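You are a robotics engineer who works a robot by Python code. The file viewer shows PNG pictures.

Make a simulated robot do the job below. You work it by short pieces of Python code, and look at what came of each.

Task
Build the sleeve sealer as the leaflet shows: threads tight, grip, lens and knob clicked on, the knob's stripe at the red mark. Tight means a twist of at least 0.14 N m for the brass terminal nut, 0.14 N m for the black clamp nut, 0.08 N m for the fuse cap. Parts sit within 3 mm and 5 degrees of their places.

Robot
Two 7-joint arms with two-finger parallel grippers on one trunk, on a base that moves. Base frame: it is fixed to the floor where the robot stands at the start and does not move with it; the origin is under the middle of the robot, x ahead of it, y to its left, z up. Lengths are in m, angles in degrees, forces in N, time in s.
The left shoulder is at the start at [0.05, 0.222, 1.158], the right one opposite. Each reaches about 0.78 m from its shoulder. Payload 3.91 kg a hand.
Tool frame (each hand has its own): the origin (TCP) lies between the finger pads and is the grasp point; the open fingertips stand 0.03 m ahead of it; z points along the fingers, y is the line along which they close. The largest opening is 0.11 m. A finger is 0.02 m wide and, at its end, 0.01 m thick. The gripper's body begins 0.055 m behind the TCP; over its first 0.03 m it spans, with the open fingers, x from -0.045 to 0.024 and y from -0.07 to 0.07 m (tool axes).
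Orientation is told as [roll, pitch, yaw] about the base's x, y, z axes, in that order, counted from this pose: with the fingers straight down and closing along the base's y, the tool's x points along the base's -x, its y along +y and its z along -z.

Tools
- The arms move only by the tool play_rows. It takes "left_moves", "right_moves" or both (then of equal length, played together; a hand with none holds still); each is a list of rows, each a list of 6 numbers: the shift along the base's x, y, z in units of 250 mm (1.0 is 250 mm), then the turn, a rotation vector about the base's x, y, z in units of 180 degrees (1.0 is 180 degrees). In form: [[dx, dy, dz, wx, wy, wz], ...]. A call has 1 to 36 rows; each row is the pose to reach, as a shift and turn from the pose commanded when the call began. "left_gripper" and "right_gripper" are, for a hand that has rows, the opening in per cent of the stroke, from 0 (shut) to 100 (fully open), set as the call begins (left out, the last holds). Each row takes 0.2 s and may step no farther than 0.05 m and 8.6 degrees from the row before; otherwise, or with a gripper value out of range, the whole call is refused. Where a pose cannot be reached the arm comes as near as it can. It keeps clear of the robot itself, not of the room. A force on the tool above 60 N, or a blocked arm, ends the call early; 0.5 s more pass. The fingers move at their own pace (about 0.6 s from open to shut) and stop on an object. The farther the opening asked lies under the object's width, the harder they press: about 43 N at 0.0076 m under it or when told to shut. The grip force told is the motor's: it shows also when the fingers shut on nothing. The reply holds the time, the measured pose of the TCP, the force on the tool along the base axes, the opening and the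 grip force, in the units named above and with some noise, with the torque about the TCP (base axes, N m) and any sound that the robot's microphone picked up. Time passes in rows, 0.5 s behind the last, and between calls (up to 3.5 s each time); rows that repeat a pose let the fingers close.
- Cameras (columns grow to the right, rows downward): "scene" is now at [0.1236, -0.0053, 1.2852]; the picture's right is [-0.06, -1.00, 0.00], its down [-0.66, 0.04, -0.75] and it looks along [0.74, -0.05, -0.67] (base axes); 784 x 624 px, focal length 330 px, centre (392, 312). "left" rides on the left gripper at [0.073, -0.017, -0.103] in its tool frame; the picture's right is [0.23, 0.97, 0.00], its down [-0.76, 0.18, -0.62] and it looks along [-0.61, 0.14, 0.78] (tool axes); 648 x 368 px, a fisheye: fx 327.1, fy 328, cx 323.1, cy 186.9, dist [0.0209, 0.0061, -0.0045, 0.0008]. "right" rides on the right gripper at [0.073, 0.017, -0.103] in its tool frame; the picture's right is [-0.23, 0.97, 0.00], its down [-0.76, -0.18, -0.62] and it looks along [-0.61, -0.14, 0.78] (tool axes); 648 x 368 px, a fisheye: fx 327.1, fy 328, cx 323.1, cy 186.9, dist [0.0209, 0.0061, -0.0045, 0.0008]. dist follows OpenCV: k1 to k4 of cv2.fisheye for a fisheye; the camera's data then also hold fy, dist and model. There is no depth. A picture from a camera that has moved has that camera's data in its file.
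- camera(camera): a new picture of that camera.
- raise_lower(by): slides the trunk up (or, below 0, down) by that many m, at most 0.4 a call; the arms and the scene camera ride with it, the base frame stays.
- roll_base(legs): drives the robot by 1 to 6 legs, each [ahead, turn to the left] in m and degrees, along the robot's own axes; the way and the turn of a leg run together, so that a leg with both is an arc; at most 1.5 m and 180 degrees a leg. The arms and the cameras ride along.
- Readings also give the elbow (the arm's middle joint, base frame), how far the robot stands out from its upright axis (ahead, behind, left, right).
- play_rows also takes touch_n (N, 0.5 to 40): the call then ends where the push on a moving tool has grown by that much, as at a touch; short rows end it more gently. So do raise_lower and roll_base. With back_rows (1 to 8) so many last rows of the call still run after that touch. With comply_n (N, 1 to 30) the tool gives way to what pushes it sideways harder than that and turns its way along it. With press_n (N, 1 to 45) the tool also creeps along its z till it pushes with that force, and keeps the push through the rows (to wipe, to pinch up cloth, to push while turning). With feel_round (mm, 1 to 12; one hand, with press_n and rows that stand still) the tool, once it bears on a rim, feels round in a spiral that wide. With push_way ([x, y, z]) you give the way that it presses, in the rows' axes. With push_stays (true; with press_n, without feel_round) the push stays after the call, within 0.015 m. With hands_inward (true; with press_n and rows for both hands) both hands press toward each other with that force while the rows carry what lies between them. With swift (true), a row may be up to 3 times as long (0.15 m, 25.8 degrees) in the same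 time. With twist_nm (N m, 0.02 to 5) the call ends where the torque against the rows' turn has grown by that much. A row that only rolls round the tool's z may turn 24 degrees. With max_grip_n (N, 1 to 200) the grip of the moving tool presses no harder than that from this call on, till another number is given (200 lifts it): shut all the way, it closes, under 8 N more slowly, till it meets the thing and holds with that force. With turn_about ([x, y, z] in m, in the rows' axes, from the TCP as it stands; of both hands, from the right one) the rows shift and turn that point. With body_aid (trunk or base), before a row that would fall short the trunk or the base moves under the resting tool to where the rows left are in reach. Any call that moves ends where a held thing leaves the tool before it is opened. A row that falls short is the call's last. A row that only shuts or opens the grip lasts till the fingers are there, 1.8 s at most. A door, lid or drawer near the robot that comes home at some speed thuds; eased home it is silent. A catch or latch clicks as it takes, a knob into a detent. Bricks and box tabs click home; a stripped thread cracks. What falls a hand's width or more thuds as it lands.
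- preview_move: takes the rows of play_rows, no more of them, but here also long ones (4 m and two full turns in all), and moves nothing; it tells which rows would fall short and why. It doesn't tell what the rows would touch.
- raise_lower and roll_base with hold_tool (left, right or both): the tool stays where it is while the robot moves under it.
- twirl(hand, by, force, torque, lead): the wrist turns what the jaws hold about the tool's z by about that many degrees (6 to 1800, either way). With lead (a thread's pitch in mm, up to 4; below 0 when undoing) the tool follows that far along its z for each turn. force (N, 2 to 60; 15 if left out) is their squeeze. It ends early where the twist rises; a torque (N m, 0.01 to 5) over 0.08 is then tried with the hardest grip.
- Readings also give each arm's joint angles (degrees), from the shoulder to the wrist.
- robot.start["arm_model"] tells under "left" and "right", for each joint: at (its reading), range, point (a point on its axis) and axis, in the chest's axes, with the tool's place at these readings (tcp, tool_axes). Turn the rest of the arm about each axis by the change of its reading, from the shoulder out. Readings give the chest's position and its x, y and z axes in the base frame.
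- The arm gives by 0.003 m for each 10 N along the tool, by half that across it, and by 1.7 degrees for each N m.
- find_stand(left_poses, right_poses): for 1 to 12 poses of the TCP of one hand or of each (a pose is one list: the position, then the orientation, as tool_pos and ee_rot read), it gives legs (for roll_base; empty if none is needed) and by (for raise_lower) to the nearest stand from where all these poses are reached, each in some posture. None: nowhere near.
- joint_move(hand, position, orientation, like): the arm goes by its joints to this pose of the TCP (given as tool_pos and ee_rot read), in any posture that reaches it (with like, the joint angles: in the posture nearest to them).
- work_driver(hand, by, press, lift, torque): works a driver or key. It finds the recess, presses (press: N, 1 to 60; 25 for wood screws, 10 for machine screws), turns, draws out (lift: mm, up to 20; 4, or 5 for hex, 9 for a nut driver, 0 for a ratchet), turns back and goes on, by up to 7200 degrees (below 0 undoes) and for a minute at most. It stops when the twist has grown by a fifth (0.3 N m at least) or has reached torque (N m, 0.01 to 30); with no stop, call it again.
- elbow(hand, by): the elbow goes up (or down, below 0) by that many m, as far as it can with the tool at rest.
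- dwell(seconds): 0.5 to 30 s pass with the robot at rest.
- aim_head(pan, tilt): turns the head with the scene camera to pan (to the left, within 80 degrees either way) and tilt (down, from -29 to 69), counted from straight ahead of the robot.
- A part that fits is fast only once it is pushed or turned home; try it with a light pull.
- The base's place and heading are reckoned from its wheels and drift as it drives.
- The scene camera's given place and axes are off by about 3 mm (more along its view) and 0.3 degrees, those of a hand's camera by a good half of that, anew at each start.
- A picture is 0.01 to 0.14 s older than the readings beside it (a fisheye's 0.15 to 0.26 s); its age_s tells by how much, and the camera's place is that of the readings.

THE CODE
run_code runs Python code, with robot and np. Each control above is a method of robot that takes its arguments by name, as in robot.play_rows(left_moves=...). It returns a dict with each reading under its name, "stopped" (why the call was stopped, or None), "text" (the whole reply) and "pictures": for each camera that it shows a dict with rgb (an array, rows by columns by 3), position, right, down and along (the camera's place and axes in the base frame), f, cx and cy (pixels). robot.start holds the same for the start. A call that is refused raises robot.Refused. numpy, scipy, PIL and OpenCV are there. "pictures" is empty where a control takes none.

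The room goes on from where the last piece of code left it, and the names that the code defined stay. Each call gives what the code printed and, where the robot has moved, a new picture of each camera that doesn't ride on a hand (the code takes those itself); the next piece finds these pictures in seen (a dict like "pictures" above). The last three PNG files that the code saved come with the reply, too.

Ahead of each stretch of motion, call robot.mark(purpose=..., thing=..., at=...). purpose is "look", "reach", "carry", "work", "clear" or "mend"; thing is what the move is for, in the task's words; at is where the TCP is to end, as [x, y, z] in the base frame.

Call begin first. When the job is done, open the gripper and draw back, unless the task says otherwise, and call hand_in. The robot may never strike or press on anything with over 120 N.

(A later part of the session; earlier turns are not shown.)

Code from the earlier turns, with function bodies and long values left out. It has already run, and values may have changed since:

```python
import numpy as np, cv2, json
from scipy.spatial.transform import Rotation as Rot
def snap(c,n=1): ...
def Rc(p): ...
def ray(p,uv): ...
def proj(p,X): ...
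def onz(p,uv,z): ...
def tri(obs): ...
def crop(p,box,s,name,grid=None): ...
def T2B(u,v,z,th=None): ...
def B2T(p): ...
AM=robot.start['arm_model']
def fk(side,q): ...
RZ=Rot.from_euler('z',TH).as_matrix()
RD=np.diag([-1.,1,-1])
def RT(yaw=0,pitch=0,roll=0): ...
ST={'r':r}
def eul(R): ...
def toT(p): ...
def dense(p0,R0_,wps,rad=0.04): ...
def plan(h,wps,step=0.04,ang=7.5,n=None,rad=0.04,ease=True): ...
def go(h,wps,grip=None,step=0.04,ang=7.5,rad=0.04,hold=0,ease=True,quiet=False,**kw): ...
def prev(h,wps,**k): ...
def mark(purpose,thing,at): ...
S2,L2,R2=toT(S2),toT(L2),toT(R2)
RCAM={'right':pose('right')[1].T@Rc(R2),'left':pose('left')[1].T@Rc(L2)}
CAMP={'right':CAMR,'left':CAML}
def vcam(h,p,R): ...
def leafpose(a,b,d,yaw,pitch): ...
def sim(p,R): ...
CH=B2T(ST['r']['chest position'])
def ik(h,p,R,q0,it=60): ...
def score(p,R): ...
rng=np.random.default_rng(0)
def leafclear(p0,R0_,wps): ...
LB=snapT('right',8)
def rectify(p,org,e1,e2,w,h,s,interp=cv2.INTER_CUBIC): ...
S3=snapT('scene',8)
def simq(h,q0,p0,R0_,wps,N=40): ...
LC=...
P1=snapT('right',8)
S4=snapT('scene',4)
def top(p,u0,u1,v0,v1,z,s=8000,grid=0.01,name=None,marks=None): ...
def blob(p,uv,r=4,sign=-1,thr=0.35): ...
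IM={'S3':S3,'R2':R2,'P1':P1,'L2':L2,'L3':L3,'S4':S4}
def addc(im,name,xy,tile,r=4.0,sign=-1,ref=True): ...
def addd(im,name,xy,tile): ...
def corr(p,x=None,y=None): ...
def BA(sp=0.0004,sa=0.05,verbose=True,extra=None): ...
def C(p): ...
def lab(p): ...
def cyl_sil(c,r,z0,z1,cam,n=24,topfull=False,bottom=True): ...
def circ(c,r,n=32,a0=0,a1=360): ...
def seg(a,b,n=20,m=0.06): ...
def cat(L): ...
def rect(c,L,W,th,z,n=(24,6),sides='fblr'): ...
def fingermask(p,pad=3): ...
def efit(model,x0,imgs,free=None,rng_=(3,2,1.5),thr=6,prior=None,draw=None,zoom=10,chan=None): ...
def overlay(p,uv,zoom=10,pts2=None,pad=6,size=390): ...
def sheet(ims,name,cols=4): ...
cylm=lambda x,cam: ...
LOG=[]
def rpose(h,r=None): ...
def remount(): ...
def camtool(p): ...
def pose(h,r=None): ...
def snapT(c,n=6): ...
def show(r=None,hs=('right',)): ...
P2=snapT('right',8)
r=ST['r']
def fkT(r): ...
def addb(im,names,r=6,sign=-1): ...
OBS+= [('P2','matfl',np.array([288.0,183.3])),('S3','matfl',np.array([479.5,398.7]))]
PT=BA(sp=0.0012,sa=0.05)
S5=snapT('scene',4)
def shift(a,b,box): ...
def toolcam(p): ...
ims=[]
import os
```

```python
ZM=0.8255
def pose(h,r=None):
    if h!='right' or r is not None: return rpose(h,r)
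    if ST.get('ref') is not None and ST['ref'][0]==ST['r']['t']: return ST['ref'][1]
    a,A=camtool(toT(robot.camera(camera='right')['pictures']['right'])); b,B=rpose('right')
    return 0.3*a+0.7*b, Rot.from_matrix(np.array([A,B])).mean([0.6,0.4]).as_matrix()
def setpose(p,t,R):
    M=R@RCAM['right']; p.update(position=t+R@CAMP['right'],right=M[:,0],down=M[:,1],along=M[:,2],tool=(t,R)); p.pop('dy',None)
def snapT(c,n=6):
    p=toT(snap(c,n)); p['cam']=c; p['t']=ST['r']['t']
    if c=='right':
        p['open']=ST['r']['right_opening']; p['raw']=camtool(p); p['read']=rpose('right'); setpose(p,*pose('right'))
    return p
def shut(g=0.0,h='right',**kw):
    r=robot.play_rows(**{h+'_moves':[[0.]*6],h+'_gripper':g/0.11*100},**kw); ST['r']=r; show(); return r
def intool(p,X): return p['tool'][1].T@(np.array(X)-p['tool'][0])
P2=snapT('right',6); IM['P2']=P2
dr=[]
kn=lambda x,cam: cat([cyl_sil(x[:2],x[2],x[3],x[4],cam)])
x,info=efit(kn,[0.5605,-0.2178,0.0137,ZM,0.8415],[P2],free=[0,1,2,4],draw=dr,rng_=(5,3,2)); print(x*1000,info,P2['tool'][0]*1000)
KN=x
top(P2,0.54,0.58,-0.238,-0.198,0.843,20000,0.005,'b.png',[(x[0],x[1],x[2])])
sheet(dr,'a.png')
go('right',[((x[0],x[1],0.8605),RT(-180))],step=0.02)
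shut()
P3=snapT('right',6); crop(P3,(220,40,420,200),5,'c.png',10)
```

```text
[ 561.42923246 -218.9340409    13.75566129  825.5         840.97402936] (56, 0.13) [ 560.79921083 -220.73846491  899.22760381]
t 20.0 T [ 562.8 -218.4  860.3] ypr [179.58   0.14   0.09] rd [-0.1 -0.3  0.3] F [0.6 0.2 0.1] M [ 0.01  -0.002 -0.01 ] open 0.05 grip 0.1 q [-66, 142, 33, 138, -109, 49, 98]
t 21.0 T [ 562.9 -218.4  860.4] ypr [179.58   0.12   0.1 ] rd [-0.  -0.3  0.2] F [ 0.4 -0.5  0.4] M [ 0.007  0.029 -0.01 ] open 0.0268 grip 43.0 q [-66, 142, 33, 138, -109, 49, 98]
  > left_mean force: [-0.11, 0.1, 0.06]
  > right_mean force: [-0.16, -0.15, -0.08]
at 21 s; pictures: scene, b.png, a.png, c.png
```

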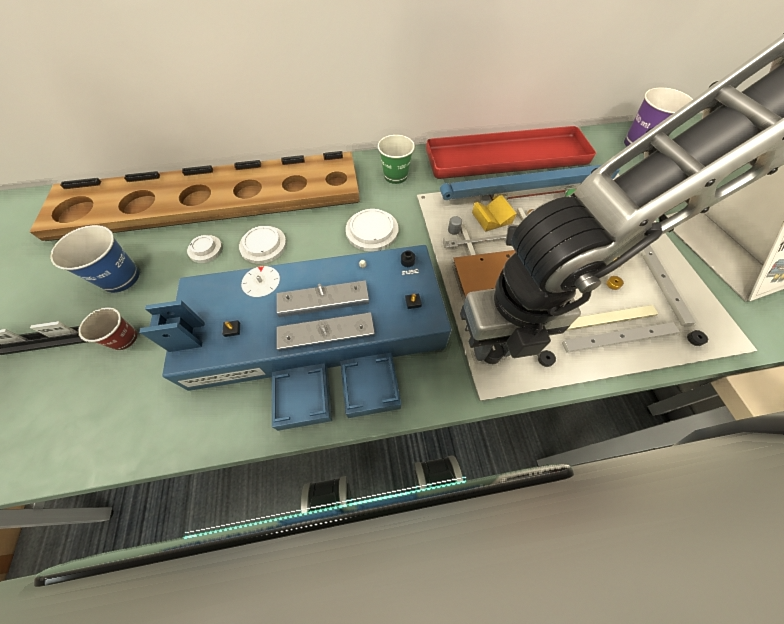

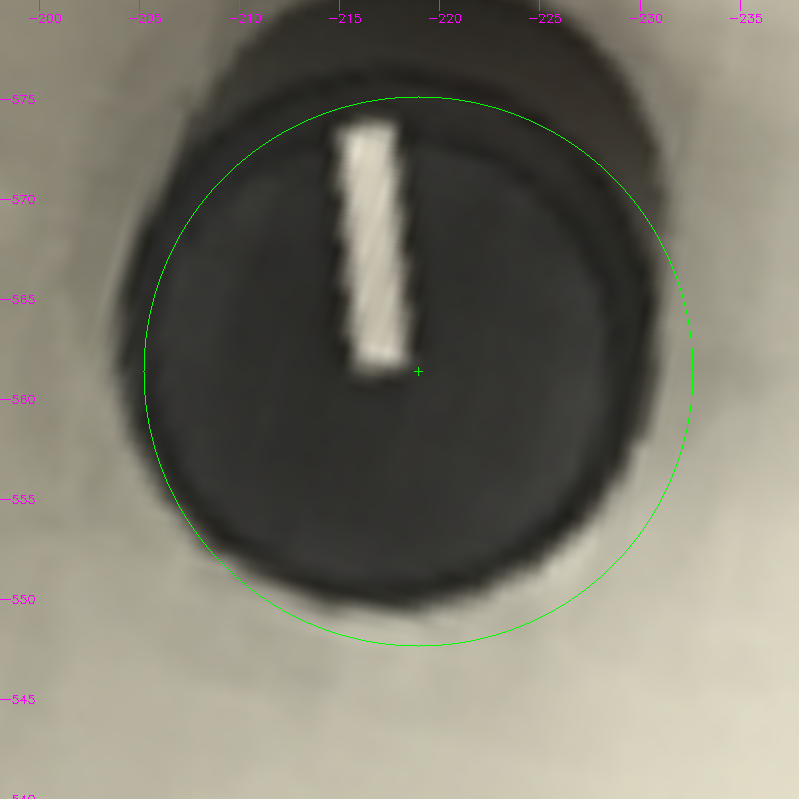

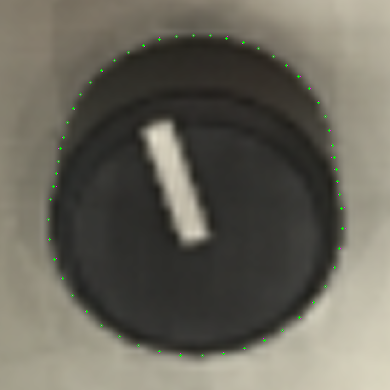

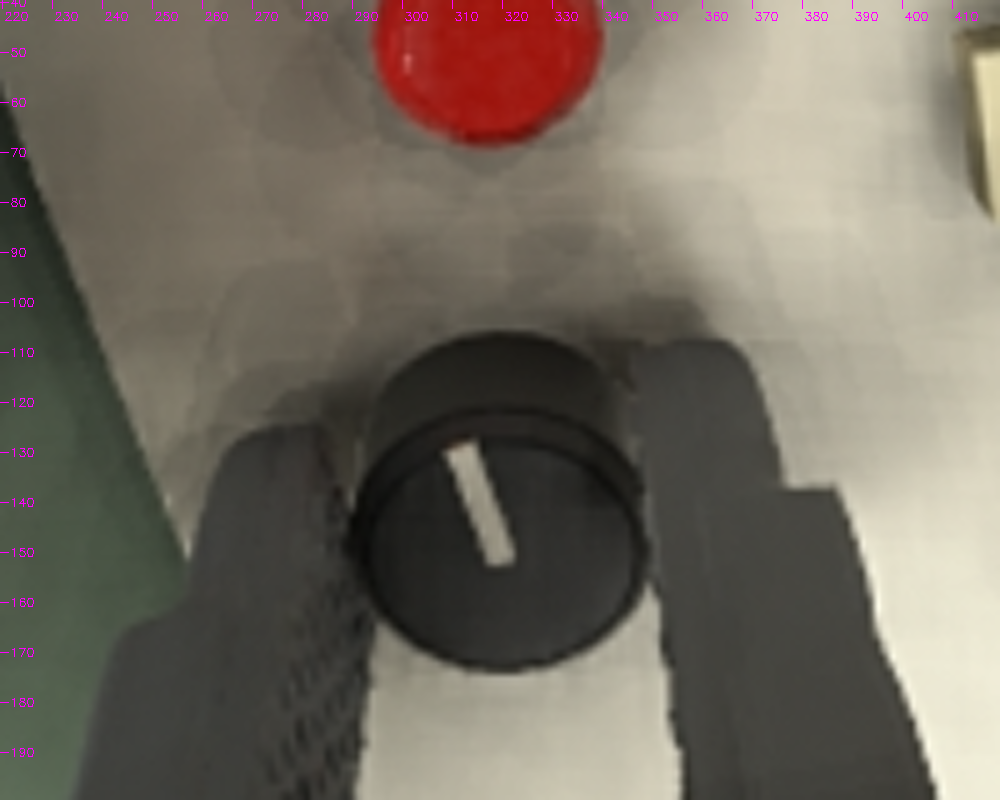

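```python
_top0=top
def top(p,*a,**k): return _top0(C(p),*a,**k)
dr=[]
knob_m=lambda x,cam: cat([circ((x[0],x[1],x[3]),x[2],16,-50,50),circ((x[0],x[1],x[4]),x[2],16,125,235)])
x,info=efit(knob_m,[KN[0],KN[1],0.0139,ZM,0.841],[P3],free=[0,1,4],draw=dr,rng_=(5,3,2)); print(x*1000,info)
HOLD=intool(P3,[x[0],x[1],ZM]); print('knob bottom in tool',HOLD*1000)
a=onz(C(P3),(311.5,128.8),0.8435); b=onz(C(P3),(319.3,152),0.8435); print('stripe',a,b,np.degrees(np.arctan2(*(a-b)[[1,0]])), eul(P3['tool'][1]))
mark('carry','knob',(0.7032,0.0855,0.918))
w=[((0.57,-0.21,0.955),None),((0.692,0.0855,0.958),RT(-183.5))]
prev('right',w)
go('right',w,rad=0.05)
P4=snapT('right',8); IM['P4']=P4
crop(P4,(0,0,648,260),2.5,'a.png',20); crop(P4,(250,20,390,140),8,'b.png',10); sheet(dr,'c.png')
```

```text
[ 560.87705055 -218.17781118   13.9         825.5         840.5431778 ] (32, 0.16)
knob bottom in tool [-1.94744796 -0.22797967 34.85847826]
stripe [ 0.57299451 -0.2174725   0.8435    ] [ 0.56105969 -0.21786343  0.8435    ] 1.8760552569000462 [179.57558204   0.12494958   0.0994211 ]
12 rows: right hand would fall short: row 5, 6, 7, 8, 9, 10, 11, 12 (row 5: joint 1, 2 at its end (1 is at the shoulder); short by 0.01 m and 0.0 degrees; another posture of the arm reaches the last pose; with body_aid the robot looks for a place from which the rows are in reach)
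t 22.5 T [ 599.4 -136.9  957.8] ypr [179.14  -0.06  -0.23] rd [-0.1 -0.2  0.2] F [-0.7 -0.3 -0.5] M [ 0.02  -0.004  0.   ] open 0.0268 grip 42.7 q [-66, 147, 64, 131, -83, 68, 92]
  > right hand out of reach, approached as far as the arm can: row 5 (row 5: joint 1, 2 at its end (1 is at the shoulder); short by 0.01 m and 0.0 degrees)
at 22 s; pictures: scene, a.png, b.png, c.png
```

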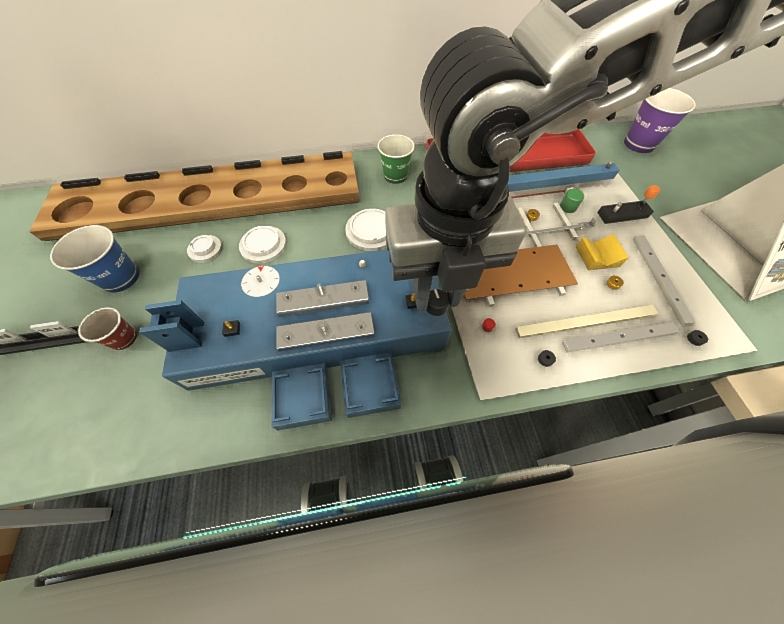

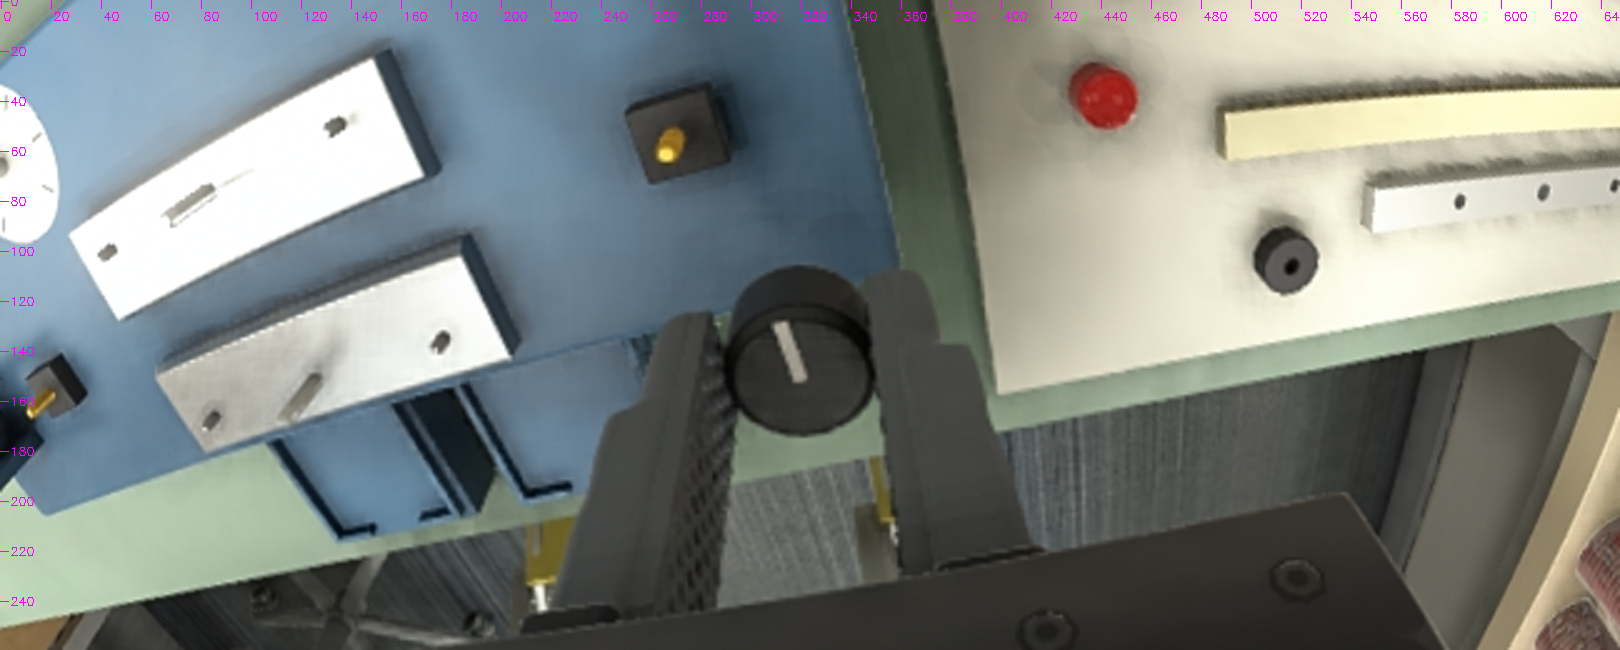

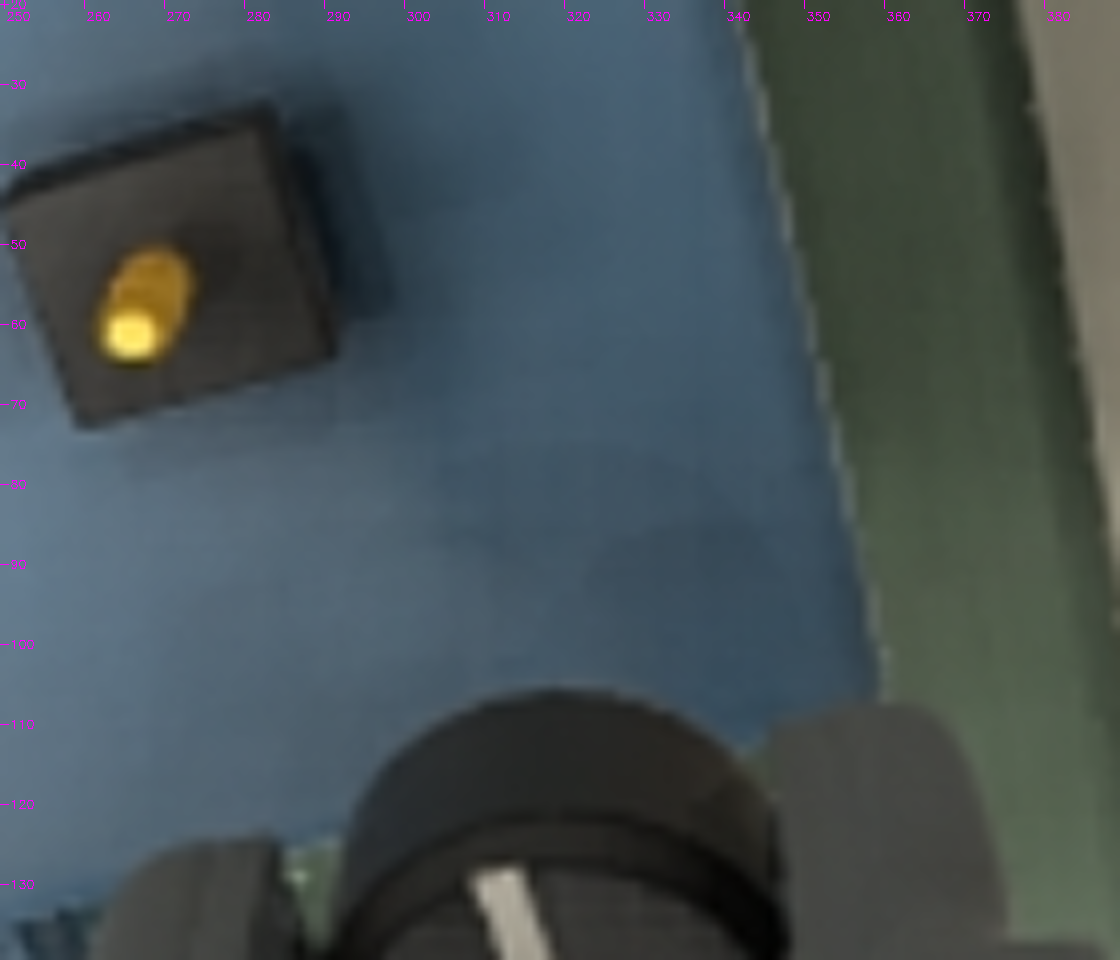

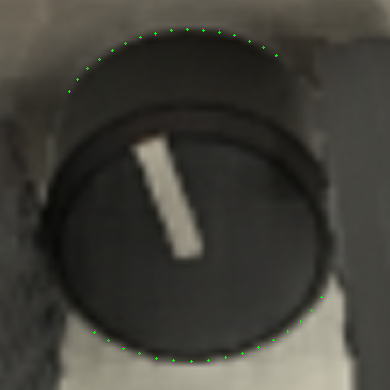

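```python
qn=np.array(ST['r']['right_joint angles']); print(qn)
qB=np.array([qn[0]+180,180-qn[1],qn[2]-180,*qn[3:]]); print(fk('right',qB)[0]-fk('right',qn)[0], eul(fk('right',qB)[1]))
def ikm(p,R,q0,h='right'):
    "posture with the widest margins"
    rg=np.array(AM[h]['range']); best=None
    for k in range(25):
        q,e,pts=ik(h,p,R,np.array(q0)+rng.normal(0,25,7)*(k>0),60)
        m=np.minimum(q-rg[:,0],rg[:,1]-q).min()
        if e<1e-3 and q[1]<88 and (best is None or m>best[0]): best=(m,q,pts[3])
    return best
for nm,p,yaw in [('shaft hover',(0.692,0.0855,1.02),-182),('shaft',(0.703,0.0855,0.918),-182),('postL',(0.631,0.118,0.925),-180),('pockL',(0.54,0.045,0.885),-90),('lens',(0.604,-0.227,0.857),-180),('n1',(0.54,-0.289,0.857),-180),('n2',(0.532,-0.513,0.857),-180),('fuse',(0.785,-0.52,0.875),-90),('arm',(0.868,-0.39,0.88),-90),('mid',(0.631,0,0.912),-90)]:
    b=ikm(p,RT(yaw),[110,30,-90,110,-70,80,50]); print(nm,None if b is None else (round(b[0]),b[1].round(0),b[2].round(2)))
```

```text
[-66.4 146.7  63.8 130.7 -82.6  67.7  92.2]
[ 0.00003058  0.00004168 -0.00006938] [179.21647352   0.06993333  -0.2440927 ]
shaft hover (15, array([ 99.,  -8., -90.,  75., -81.,  91.,  84.]), array([ 0.63, -0.2 ,  1.2 ]))
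shaft (15, array([ 81.,  -8., -89.,  72., -99.,  90.,  82.]), array([ 0.63, -0.19,  1.11]))
postL (10, array([  80.,  -13.,  -88.,   80., -101.,   92.,   93.]), array([ 0.63, -0.17,  1.11]))
pockL (22, array([  72.,   -1.,  -94.,  110., -108.,   93.,   21.]), array([ 0.63, -0.23,  1.07]))
lens (14, array([  52.,   56.,  -74.,  130., -116.,   91.,   71.]), array([ 0.49, -0.49,  1.05]))
n1 None
n2 None
fuse (41, array([  86.,   61., -103.,   63.,  -84.,   74.,  -89.]), array([ 0.51, -0.51,  1.14]))
arm (40, array([  87.,   38., -107.,   51.,  -80.,   75.,  -79.]), array([ 0.59, -0.43,  1.14]))
mid (32, array([  89.,    9., -100.,  105.,  -94.,   81.,    6.]), array([ 0.64, -0.28,  1.15]))
at 22 s; pictures: none, as the robot has not moved
```

```python
def jpath(q0,q1,n=11):
    for t in np.linspace(0,1,n):
        q=np.array(q0)+t*(np.array(q1)-np.array(q0)); x,R,pts,_=fk('right',q); print(round(t,1),(x+CH).round(3),'zdir',R[:,2].round(2),'elb',(pts[3]+CH).round(2))
q1=ik('right',(0.692,0.0855,1.03),RT(-182),[100,-5,-95,75,-81,91,84])[0]; print(q1)
jpath(qn,q1)
rg=np.array(AM['right']['range'])
for nm,p,yaw in [('n1',(0.54,-0.289,0.857),-180),('n2',(0.532,-0.513,0.857),-180),('bar2',(0.64,-0.527,0.857),-180),('pin',(0.786,-0.565,0.89),-180)]:
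    sols=[]
    for k in range(60):
        q,e,pts=ik('right',p,RT(yaw),rng.uniform(rg[:,0],rg[:,1])*0.8,80)
        if e<1e-3: sols.append((round(np.minimum(q-rg[:,0],rg[:,1]-q).min()),q.round(0).tolist(),pts[3].round(2).tolist()))
    sols.sort(reverse=True); print(nm,len(sols))
    for s in [s for s in sols if s[1][1]<90][:3]+[s for s in sols if s[1][1]>=90][:1]: print('   ',s)
```

```text
[101.01303507  -7.70746126 -91.1853015   74.30891046 -78.78392047  90.39331779  83.94717483]
0.0 [ 0.599 -0.136  0.958] zdir [-0.  0. -1.] elb [ 0.59 -0.41  1.25]
0.1 [ 0.673 -0.252  0.996] zdir [ 0.12 -0.08 -0.99] elb [ 0.51 -0.47  1.28]
0.2 [ 0.691 -0.357  1.022] zdir [ 0.17 -0.06 -0.98] elb [ 0.44 -0.52  1.27]
0.3 [ 0.684 -0.422  1.012] zdir [ 0.2   0.08 -0.98] elb [ 0.38 -0.55  1.21]
0.4 [ 0.685 -0.427  0.974] zdir [ 0.21  0.3  -0.93] elb [ 0.37 -0.55  1.13]
0.5 [ 0.708 -0.37   0.939] zdir [ 0.17  0.53 -0.83] elb [ 0.4  -0.53  1.06]
0.6 [ 0.74  -0.267  0.933] zdir [ 0.05  0.68 -0.73] elb [ 0.46 -0.49  1.02]
0.7 [ 0.754 -0.146  0.958] zdir [-0.12  0.71 -0.69] elb [ 0.54 -0.43  1.02]
0.8 [ 0.74  -0.035  0.994] zdir [-0.25  0.59 -0.77] elb [ 0.61 -0.36  1.06]
0.9 [0.71  0.044 1.018] zdir [-0.23  0.33 -0.92] elb [ 0.64 -0.28  1.13]
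1.0 [0.692 0.085 1.03 ] zdir [ 0.  0. -1.] elb [ 0.63 -0.2   1.21]
n1 0
n2 40
    (20, [85.0, -3.0, 110.0, 118.0, -76.0, -75.0, 63.0], [0.64, -0.26, 1.13])
    (17, [74.0, -6.0, 101.0, 118.0, -70.0, -86.0, 66.0], [0.63, -0.24, 1.07])
    (16, [71.0, -7.0, 99.0, 118.0, 112.0, 89.0, -113.0], [0.63, -0.24, 1.06])
    (26, [95.0, 110.0, -116.0, 118.0, -102.0, 71.0, 10.0], [0.26, -0.54, 1.14])
bar2 34
    (45, [70.0, 89.0, -91.0, 98.0, -93.0, 70.0, 10.0], [0.37, -0.55, 1.15])
    (45, [64.0, 89.0, -84.0, 98.0, -94.0, 70.0, 10.0], [0.37, -0.55, 1.15])
    (45, [51.0, 88.0, -71.0, 98.0, -94.0, 70.0, 10.0], [0.37, -0.55, 1.15])
    (8, [-58.0, 93.0, 35.0, 98.0, -92.0, 67.0, 10.0], [0.38, -0.55, 1.16])
pin 34
    (34, [79.0, 60.0, -88.0, 52.0, -90.0, 81.0, -8.0], [0.51, -0.5, 1.13])
    (33, [92.0, 59.0, -114.0, 52.0, -75.0, 74.0, -9.0], [0.52, -0.5, 1.16])
    (33, [88.0, 10.0, 106.0, 52.0, -98.0, -77.0, 118.0], [0.63, -0.33, 1.14])
at 22 s; pictures: none, as the robot has not moved
```

```python
_go0=go
def go(h,wps,check=True,**k):
    if check:
        rows=plan(h,wps,k.get('step',0.04),k.get('ang',7.5),None,k.get('rad',0.04),k.get('ease',True))
        pv=robot.preview_move(**{h+'_moves':rows})
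        if 'short' in pv['text']: raise RuntimeError(pv['text'])
    return _go0(h,wps,**k)
def toB(p,R):
    return [float(x) for x in RZ@np.array(p)],[float(x) for x in Rot.from_matrix(RZ@R@RD).as_euler('xyz',degrees=True)]
mark('carry','knob',(0.7032,0.0855,0.918))
go('right',[((0.615,-0.15,1.0),None)])
pB,oB=toB((0.692,0.0855,1.0),RT(-182))
q1=ik('right',(0.692,0.0855,1.0),RT(-182),q1)[0]
jpath(ST['r']['right_joint angles'],q1,6)
r=robot.joint_move(hand='right',position=pB,orientation=oB,like=[float(x) for x in q1]); ST['r']=r; show()
P5=snapT('right',8); IM['P5']=P5
crop(P5,(0,0,648,260),2.5,'a.png',20)
```

```text
t 23.4 T [ 615.5 -147.6  999.5] ypr [179.2    0.01  -0.24] rd [-0.3 -0.3 -0.3] F [ 0.7 -0.2  0. ] M [ 0.008 -0.012 -0.02 ] open 0.0268 grip 43.1 q [-59, 144, 64, 128, -74, 70, 84]
0.0 [ 0.616 -0.148  0.999] zdir [-0.  0. -1.] elb [ 0.56 -0.42  1.28]
0.2 [ 0.691 -0.356  1.05 ] zdir [ 0.18  0.04 -0.98] elb [ 0.42 -0.53  1.27]
0.4 [ 0.69  -0.414  0.988] zdir [ 0.23  0.39 -0.89] elb [ 0.37 -0.55  1.13]
0.6 [ 0.741 -0.253  0.939] zdir [ 0.04  0.72 -0.69] elb [ 0.47 -0.49  1.02]
0.8 [ 0.733 -0.027  0.981] zdir [-0.27  0.58 -0.77] elb [ 0.61 -0.35  1.06]
1.0 [0.692 0.085 1.   ] zdir [ 0.  0. -1.] elb [ 0.63 -0.2   1.2 ]
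Traceback (most recent call last):
  File "code31", line 16, in <module>
    r=robot.joint_move(hand='right',position=pB,orientation=oB,like=[float(x) for x in q1]); ST['r']=r; show()
Refused: it found no way there; nothing moved
at 23 s; pictures: scene
```

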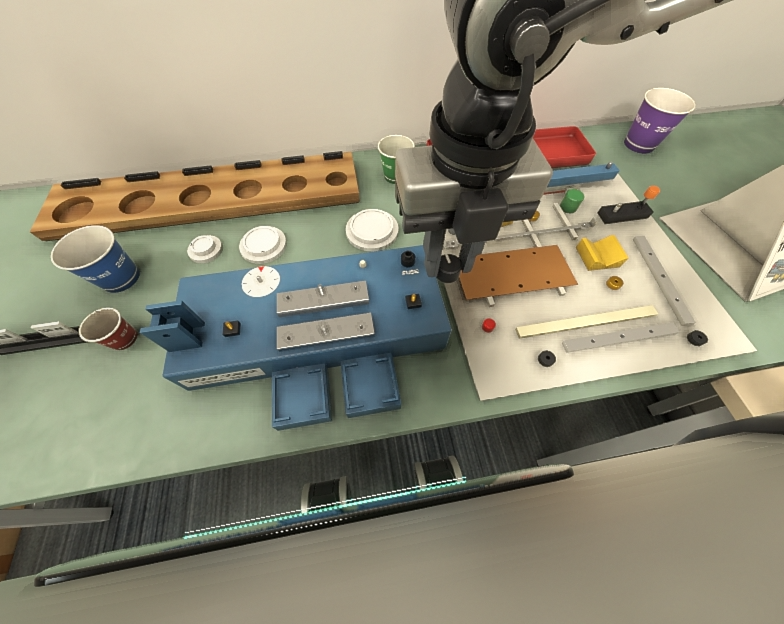

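```python
qn=np.array(ST['r']['right_joint angles']); p0=pose('right')[0]; res=[]
for u in (0.62,0.66,0.70,0.74):
  for v in (-0.15,-0.2,-0.25,-0.3,-0.35,-0.4):
    for seed in ([110,45,-115,110,-75,70,70],[80,50,-85,110,-95,85,70],[130,50,-135,110,-55,70,70]):
        p=np.array([u,v,1.0]); q,e,pts=ik('right',p,RT(-182),seed)
        if e>1e-3 or q[1]>75: continue
        X=np.array([fk('right',qn+t*(q-qn))[0]+CH for t in np.linspace(0,1,21)]); E=np.array([fk('right',qn+t*(q-qn))[2][3]+CH for t in np.linspace(0,1,21)])
        d=p-p0; tt=np.clip((X-p0)@d/(d@d),0,1); dev=np.linalg.norm(X-p0-tt[:,None]*d,axis=1).max()
        res.append((u,v,round(dev,3),X[:,2].min().round(3),E[:,2].min().round(2),q.round(0)))
for x in res:
    if x[2]<0.2 and x[3]>0.95: print(x)
```

```text
(0.62, -0.2, np.float64(0.175), np.float64(0.999), np.float64(1.13), array([ 119.,   49., -115.,  130.,  -77.,   76.,   78.]))
(0.62, -0.2, np.float64(0.185), np.float64(0.988), np.float64(1.11), array([ 88.,  51., -81., 130., -86.,  96.,  81.]))
(0.62, -0.2, np.float64(0.162), np.float64(0.997), np.float64(1.13), array([ 135.,   41., -133.,  130.,  -70.,   63.,   74.]))
(0.62, -0.25, np.float64(0.143), np.float64(0.994), np.float64(1.15), array([ 121.,   60., -117.,  132.,  -79.,   80.,   69.]))
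(0.62, -0.25, np.float64(0.148), np.float64(0.992), np.float64(1.13), array([ 88.,  62., -81., 132., -86.,  96.,  72.]))
(0.62, -0.25, np.float64(0.132), np.float64(0.994), np.float64(1.15), array([ 138.,   52., -137.,  132.,  -73.,   68.,   66.]))
(0.62, -0.3, np.float64(0.12), np.float64(0.991), np.float64(1.16), array([ 123.,   70., -119.,  131.,  -81.,   85.,   59.]))
(0.62, -0.3, np.float64(0.117), np.float64(0.995), np.float64(1.15), array([ 88.,  72., -80., 131., -86.,  96.,  61.]))
(0.62, -0.3, np.float64(0.11), np.float64(0.989), np.float64(1.16), array([ 142.,   64., -142.,  131.,  -76.,   75.,   57.]))
(0.66, -0.2, np.float64(0.187), np.float64(0.993), np.float64(1.13), array([ 117.,   46., -115.,  121.,  -76.,   77.,   72.]))
(0.66, -0.2, np.float64(0.173), np.float64(0.994), np.float64(1.13), array([ 131.,   39., -132.,  122.,  -68.,   64.,   68.]))
(0.66, -0.25, np.float64(0.155), np.float64(0.988), np.float64(1.14), array([ 119.,   56., -117.,  123.,  -78.,   79.,   64.]))
(0.66, -0.25, np.float64(0.164), np.float64(0.987), np.float64(1.12), array([ 88.,  58., -81., 123., -87.,  96.,  66.]))
(0.66, -0.25, np.float64(0.141), np.float64(0.989), np.float64(1.14), array([ 134.,   49., -136.,  123.,  -71.,   68.,   61.]))
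(0.66, -0.3, np.float64(0.129), np.float64(0.985), np.float64(1.15), array([ 120.,   65., -119.,  122.,  -80.,   83.,   55.]))
(0.66, -0.3, np.float64(0.133), np.float64(0.991), np.float64(1.14), array([ 88.,  67., -81., 122., -87.,  96.,  57.]))
(0.66, -0.3, np.float64(0.116), np.float64(0.982), np.float64(1.15), array([ 137.,   58., -139.,  122.,  -74.,   73.,   53.]))
(0.66, -0.35, np.float64(0.112), np.float64(0.986), np.float64(1.16), array([ 122.,   73., -120.,  120.,  -82.,   86.,   46.]))
(0.66, -0.35, np.float64(0.109), np.float64(0.995), np.float64(1.15), array([ 88.,  75., -81., 120., -87.,  96.,  47.]))
(0.66, -0.35, np.float64(0.101), np.float64(0.978), np.float64(1.16), array([ 140.,   67., -142.,  120.,  -77.,   78.,   44.]))
(0.7, -0.2, np.float64(0.19), np.float64(0.987), np.float64(1.12), array([ 128.,   36., -131.,  112.,  -66.,   66.,   62.]))
(0.7, -0.25, np.float64(0.172), np.float64(0.98), np.float64(1.13), array([ 116.,   51., -116.,  113.,  -77.,   79.,   59.]))
(0.7, -0.25, np.float64(0.185), np.float64(0.981), np.float64(1.11), array([ 89.,  54., -82., 113., -88.,  97.,  61.]))
(0.7, -0.25, np.float64(0.157), np.float64(0.98), np.float64(1.13), array([ 130.,   45., -134.,  113.,  -69.,   68.,   56.]))
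(0.7, -0.3, np.float64(0.145), np.float64(0.978), np.float64(1.15), array([ 118.,   59., -118.,  113.,  -79.,   82.,   51.]))
(0.7, -0.3, np.float64(0.154), np.float64(0.985), np.float64(1.13), array([ 88.,  62., -82., 113., -88.,  96.,  53.]))
(0.7, -0.3, np.float64(0.131), np.float64(0.973), np.float64(1.14), array([ 132.,   53., -137.,  113.,  -71.,   72.,   48.]))
(0.7, -0.35, np.float64(0.125), np.float64(0.977), np.float64(1.15), array([ 119.,   66., -119.,  110.,  -80.,   84.,   43.]))
(0.7, -0.35, np.float64(0.13), np.float64(0.989), np.float64(1.14), array([ 88.,  68., -81., 110., -88.,  96.,  44.]))
(0.7, -0.35, np.float64(0.112), np.float64(0.969), np.float64(1.15), array([ 134.,   60., -139.,  110.,  -74.,   75.,   41.]))
(0.7, -0.4, np.float64(0.111), np.float64(0.978), np.float64(1.16), array([ 120.,   72., -119.,  106.,  -82.,   87.,   34.]))
(0.7, -0.4, np.float64(0.111), np.float64(0.992), np.float64(1.15), array([ 87.,  74., -81., 106., -89.,  96.,  34.]))
(0.7, -0.4, np.float64(0.1), np.float64(0.966), np.float64(1.16), array([ 137.,   67., -141.,  106.,  -76.,   79.,   32.]))
(0.74, -0.25, np.float64(0.193), np.float64(0.969), np.float64(1.12), array([ 114.,   47., -115.,  103.,  -76.,   79.,   54.]))
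(0.74, -0.25, np.float64(0.178), np.float64(0.968), np.float64(1.13), array([ 126.,   41., -132.,  103.,  -66.,   69.,   50.]))
(0.74, -0.3, np.float64(0.165), np.float64(0.968), np.float64(1.14), array([ 115.,   54., -117.,  102.,  -77.,   81.,   46.]))
(0.74, -0.3, np.float64(0.179), np.float64(0.977), np.float64(1.12), array([ 89.,  56., -82., 102., -89.,  97.,  48.]))
(0.74, -0.3, np.float64(0.152), np.float64(0.962), np.float64(1.14), array([ 127.,   48., -135.,  102.,  -69.,   71.,   43.]))
(0.74, -0.35, np.float64(0.145), np.float64(0.967), np.float64(1.14), array([ 116.,   60., -118.,  100.,  -78.,   83.,   39.]))
(0.74, -0.35, np.float64(0.154), np.float64(0.981), np.float64(1.13), array([ 88.,  62., -82., 100., -90.,  97.,  40.]))
(0.74, -0.35, np.float64(0.132), np.float64(0.957), np.float64(1.14), array([ 129.,   54., -137.,  100.,  -70.,   74.,   36.]))
(0.74, -0.4, np.float64(0.129), np.float64(0.966), np.float64(1.15), array([ 116.,   65., -119.,   96.,  -80.,   85.,   30.]))
(0.74, -0.4, np.float64(0.134), np.float64(0.984), np.float64(1.14), array([ 88.,  67., -82.,  96., -90.,  97.,  31.]))
(0.74, -0.4, np.float64(0.118), np.float64(0.953), np.float64(1.15), array([ 130.,   60., -138.,   96.,  -72.,   76.,   28.]))
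at 23 s; pictures: none, as the robot has not moved
```

```python
pt=(0.65,-0.24,1.0); q1=ik('right',pt,RT(-182),[110,57,-107,125,-80,84,67])[0]; pB,oB=toB(pt,RT(-182))
mark('carry','knob',(0.7032,0.0855,0.918))
r=robot.joint_move(hand='right',position=pB,orientation=oB,like=[float(x) for x in q1]); ST['r']=r; show()
P5=snapT('right',6); IM['P5']=P5
go('right',[((0.692,0.0855,0.958),RT(-182.3))])
P6=snapT('right',8); IM['P6']=P6
crop(P5,(0,0,648,260),2.5,'a.png',20);crop(P6,(0,0,648,260),2.5,'b.png',20); crop(P6,(250,10,390,130),8,'c.png',10)
```

```text
Traceback (most recent call last):
  File "code33", line 4, in <module>
    r=robot.joint_move(hand='right',position=pB,orientation=oB,like=[float(x) for x in q1]); ST['r']=r; show()
Refused: it found no way there; nothing moved
at 23 s; pictures: scene
```

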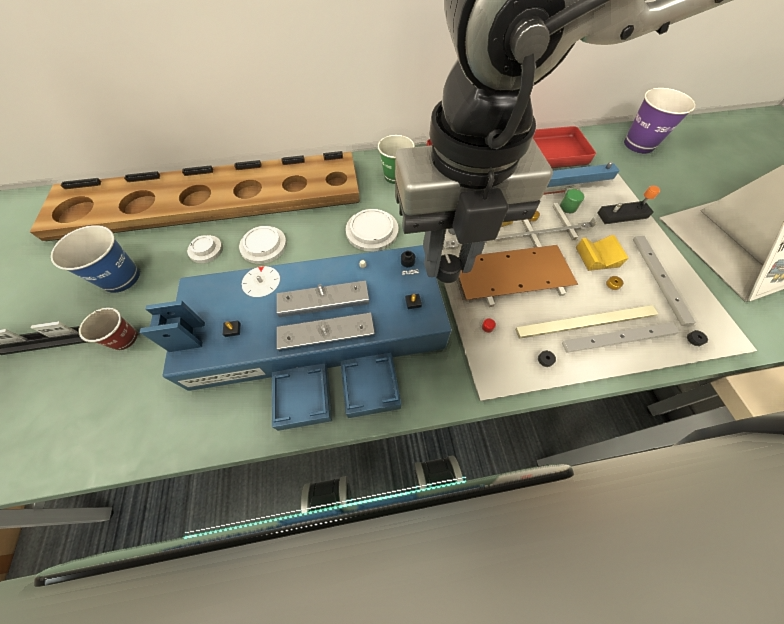

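```python
done=False
for pt in [(0.64,-0.30,1.0),(0.64,-0.35,1.0),(0.64,-0.40,1.0),(0.64,-0.45,1.0)]:
    for seed in ([88,72,-80,125,-86,96,55],[120,68,-118,125,-80,84,55]):
        q1=ik('right',pt,RT(-182),seed)[0]; pB,oB=toB(pt,RT(-182))
        tilt=max(np.degrees(np.arccos(-fk('right',qn+t*(q1-qn))[1][2,2])) for t in np.linspace(0,1,21))
        try:
            r=robot.joint_move(hand='right',position=pB,orientation=oB,like=[float(x) for x in q1]); ST['r']=r; show(); done=True; print(pt,q1.round(0),tilt); break
        except robot.Refused as e: print(pt,q1.round(0),round(tilt),e)
    if done: break
if done:
    P5=snapT('right',6); IM['P5']=P5; crop(P5,(0,0,648,260),2.5,'a.png',20)
    prev('right',[((0.692,0.0855,0.958),RT(-182.3))])
```

```text
code34:6: RuntimeWarning: invalid value encountered in arccos
  tilt=max(np.degrees(np.arccos(-fk('right',qn+t*(q1-qn))[1][2,2])) for t in np.linspace(0,1,21))
t 28.9 T [ 641.2 -299.7  999.9] ypr [177.85  -0.    -0.02] rd [ 0.5 -0.2 -0.5] F [ 0.2  0.2 -0.5] M [ 0.014  0.017 -0.02 ] open 0.0268 grip 43.4 q [88, 70, -81, 126, -86, 96, 59]
(0.64, -0.3, 1.0) [ 88.  70. -81. 126. -86.  96.  59.] 14.231275457217308
12 rows: every row is in reach
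at 29 s; pictures: scene, a.png
```

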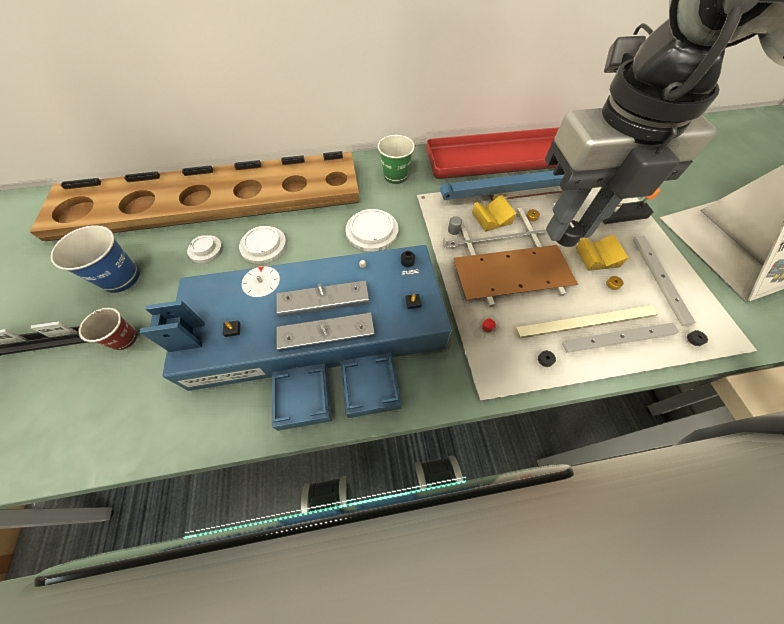

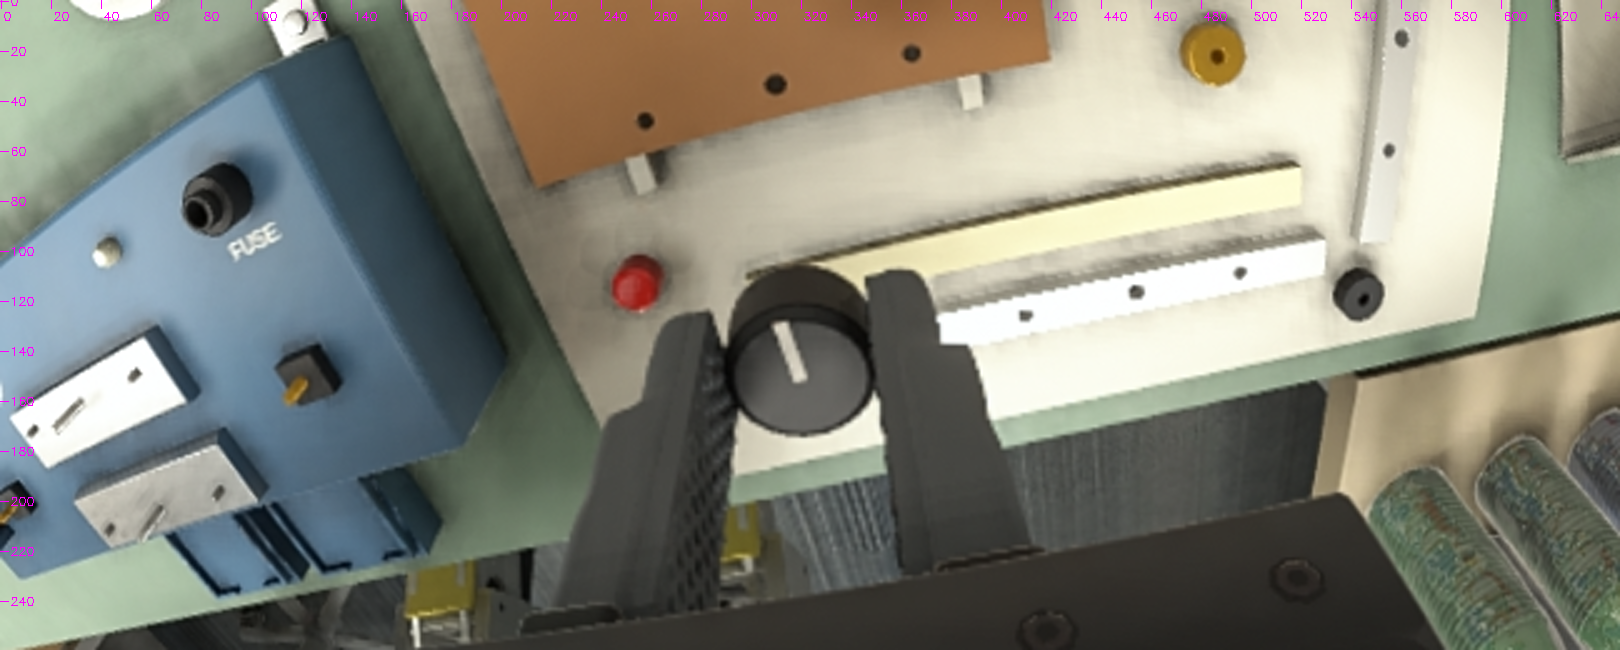

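```python
mark('carry','knob',(0.7032,0.0855,0.918))
go('right',[((0.692,0.0855,0.958),RT(-182.3))])
P6=snapT('right',8); IM['P6']=P6
crop(P6,(0,0,648,260),2.5,'b.png',20); crop(P6,(250,10,390,130),8,'c.png',10)
```

```text
t 31.8 T [693.   87.  957.5] ypr [177.84   0.02  -0.04] rd [-0.1  0.5  0.2] F [ 0.7 -0.1  0. ] M [ 0.01  -0.002  0.01 ] open 0.0268 grip 42.2 q [86, -8, -88, 75, -94, 92, 85]
at 32 s; pictures: scene, b.png, c.png
```

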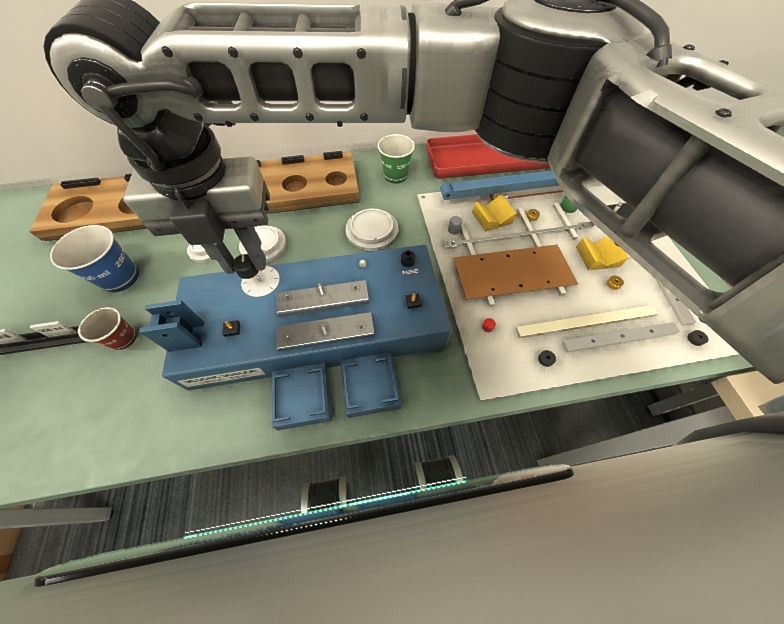

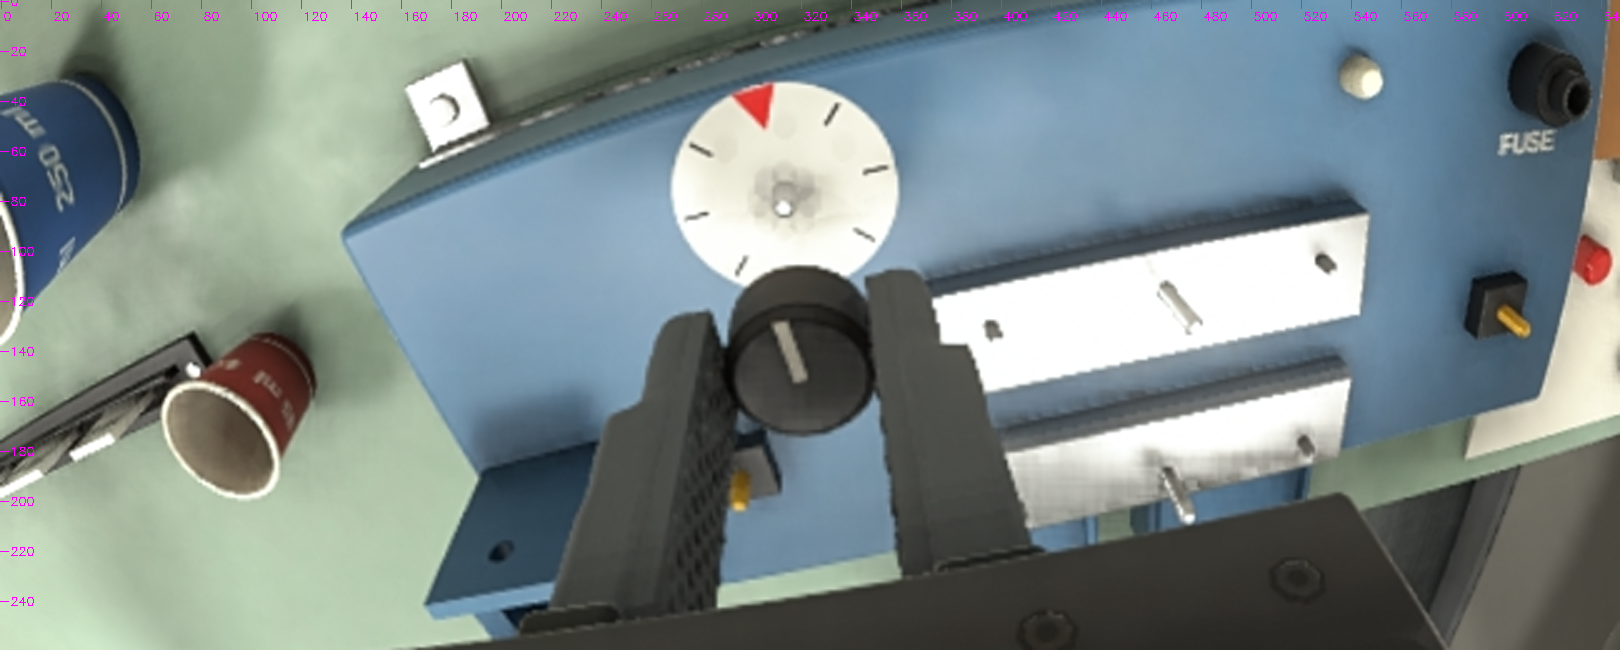

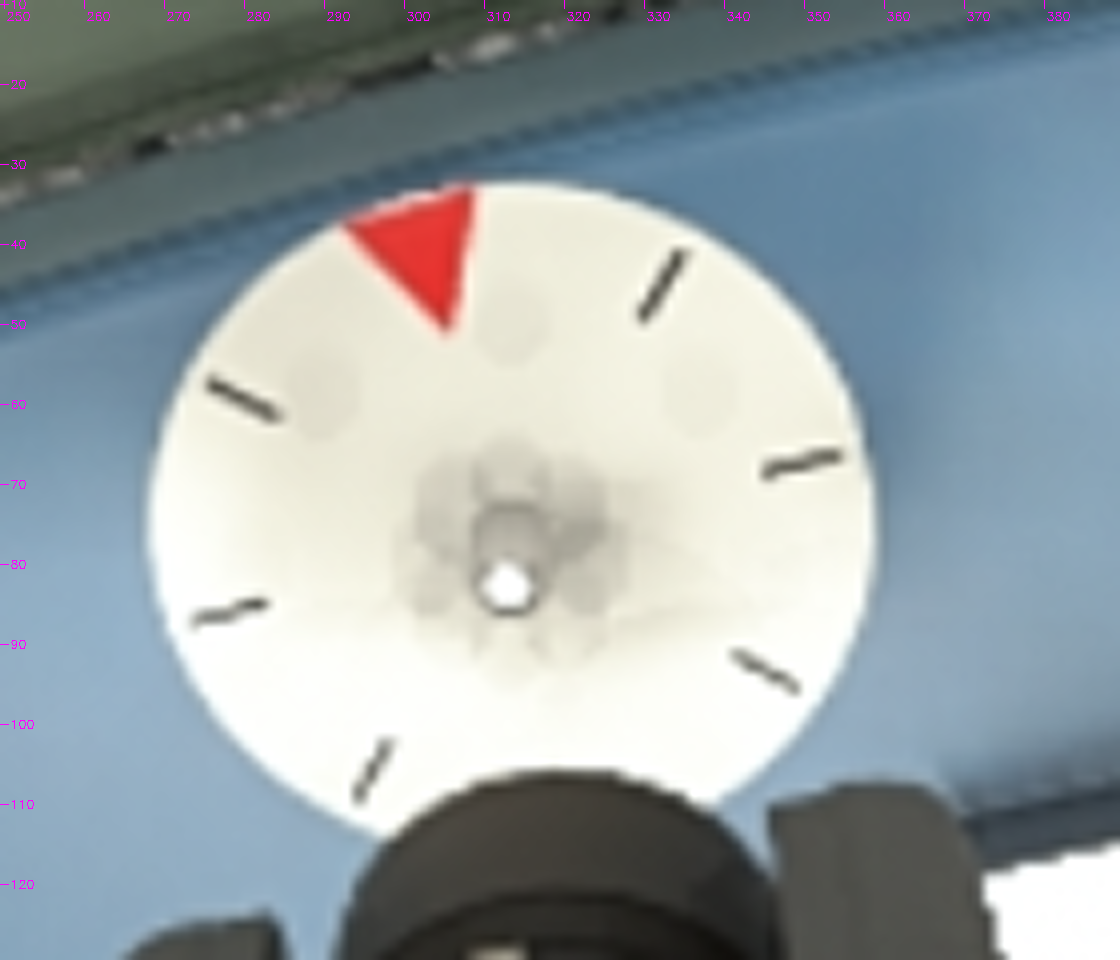

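```python
def corners(x,z):
    t=np.radians(x[4]); eu=np.array([np.cos(t),np.sin(t),0]); ev=np.array([-np.sin(t),np.cos(t),0]); o=np.array([x[0],x[1],z])
    return dict(fl=o-eu*x[3]/2+ev*x[2]/2,fr=o-eu*x[3]/2-ev*x[2]/2,bl=o+eu*x[3]/2+ev*x[2]/2,br=o+eu*x[3]/2-ev*x[2]/2)
def visible(p,X,m=4):
    uv=proj(C(p),X); ii=uv.round().astype(int); H,W=p['rgb'].shape[:2]
    return m<ii[0]<W-m and m<ii[1]<H-m and fingermask(p)[ii[1],ii[0]]>0
def setobs(im,n,uv):
    OBS[:]=[o for o in OBS if not(o[0]==im and o[1]==n)]; OBS.append((im,n,np.array(uv,float)))
def obs_rect(im,nm,x0,z,dr=None,skip=()):
    p=IM[im]; x,info=efit(lambda x,c: rect(x[:2],x[2],x[3],x[4],z,(24,10)),x0,[p],rng_=(4,2.5,1.5),prior=[.004,.004,.002,.002,1],draw=dr,thr=10)
    for k,X in corners(x,z).items():
        if visible(p,X) and k not in skip: setobs(im,nm+k,proj(C(p),X))
    return x,info
def obs_circ(im,nm,c,r,dr=None,a=(0,360),rng_=(4,2.5,1.5)):
    p=IM[im]; x,info=efit(lambda x,cam: circ((x[0],x[1],c[2]),x[2],40,*a),[c[0],c[1],r],[p],rng_=rng_,prior=[.004,.004,.002],draw=dr,thr=10)
    setobs(im,nm,proj(C(p),np.array([x[0],x[1],c[2]]))); return x,info
# use reading-based poses for the earlier hand pictures
t,R=P1['tool']; setpose(P1,0.3*t+0.7*np.array([0.6012,-0.3598,0.9895]),R)
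t,R=R2['tool']; setpose(R2,0.3*t+0.7*np.array([0.6054,-0.2931,1.0876]),R)
IM['P4']=P4; P4['open']=0.0268
dr=[]
for im in ['S3','R2','L2','L3','P4','P5','P6']:
    for nm,u in (('rB',0.6565),('rF',0.6056)):
        if im in('L2',) and nm=='rF': continue
        x,info=obs_rect(im,nm,[u,0.0008,0.1205,0.0318,0],0.8906,dr); print(im,nm,(x[:4]*1000).round(1),x[4].round(2),info)
for im in ['S3','R2','L2','L3','P6']:
    x,info=obs_circ(im,'dial',(0.7032,0.0855,0.882),0.026,dr,a=(-150,150) if im=='P6' else (0,360)); print(im,(x*1000).round(1),info)
sheet(dr,'a.png',5)
```

```text
S3 rB [656.6   1.5 120.7  31.7] -0.03 (73, 0.12)
S3 rF [605.3   1.5 120.7  31.3] -0.17 (73, 0.12)
R2 rB [657.4   0.3 120.   30.7] -0.07 (73, 0.12)
R2 rF [606.2   0.4 120.1  30.8] -0.28 (52, 0.09)
L2 rB [657.    1.5 119.9  31.1] -0.0 (73, 0.12)
L3 rB [656.9   2.1 120.9  31.5] -0.1 (71, 0.12)
L3 rF [605.6   2.3 120.9  31.8] -0.18 (48, 0.12)
P4 rB [658.1   1.  120.1  30. ] -0.19 (73, 0.13)
P4 rF [607.1   0.6 119.9  30. ] -0.07 (73, 0.1)
P5 rB [658.1   1.  120.   30.2] -0.01 (73, 0.1)
P5 rF [605.9   0.8 120.2  32.4] 0.05 (61, 0.1)
P6 rB [656.2   0.8 120.5  36.5] -0.11 (32, 0.12)
P6 rF [606.5   4.7 120.2  34.6] -0.33 (35, 0.15)
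S3 [703.2  86.1  26.4] (43, 0.08)
R2 [703.5  84.5  26.5] (42, 0.12)
L2 [703.5  85.6  26.5] (43, 0.12)
L3 [703.3  86.6  26.6] (43, 0.11)
P6 [705.4  87.4  25.9] (42, 0.12)
at 32 s; pictures: a.png
```

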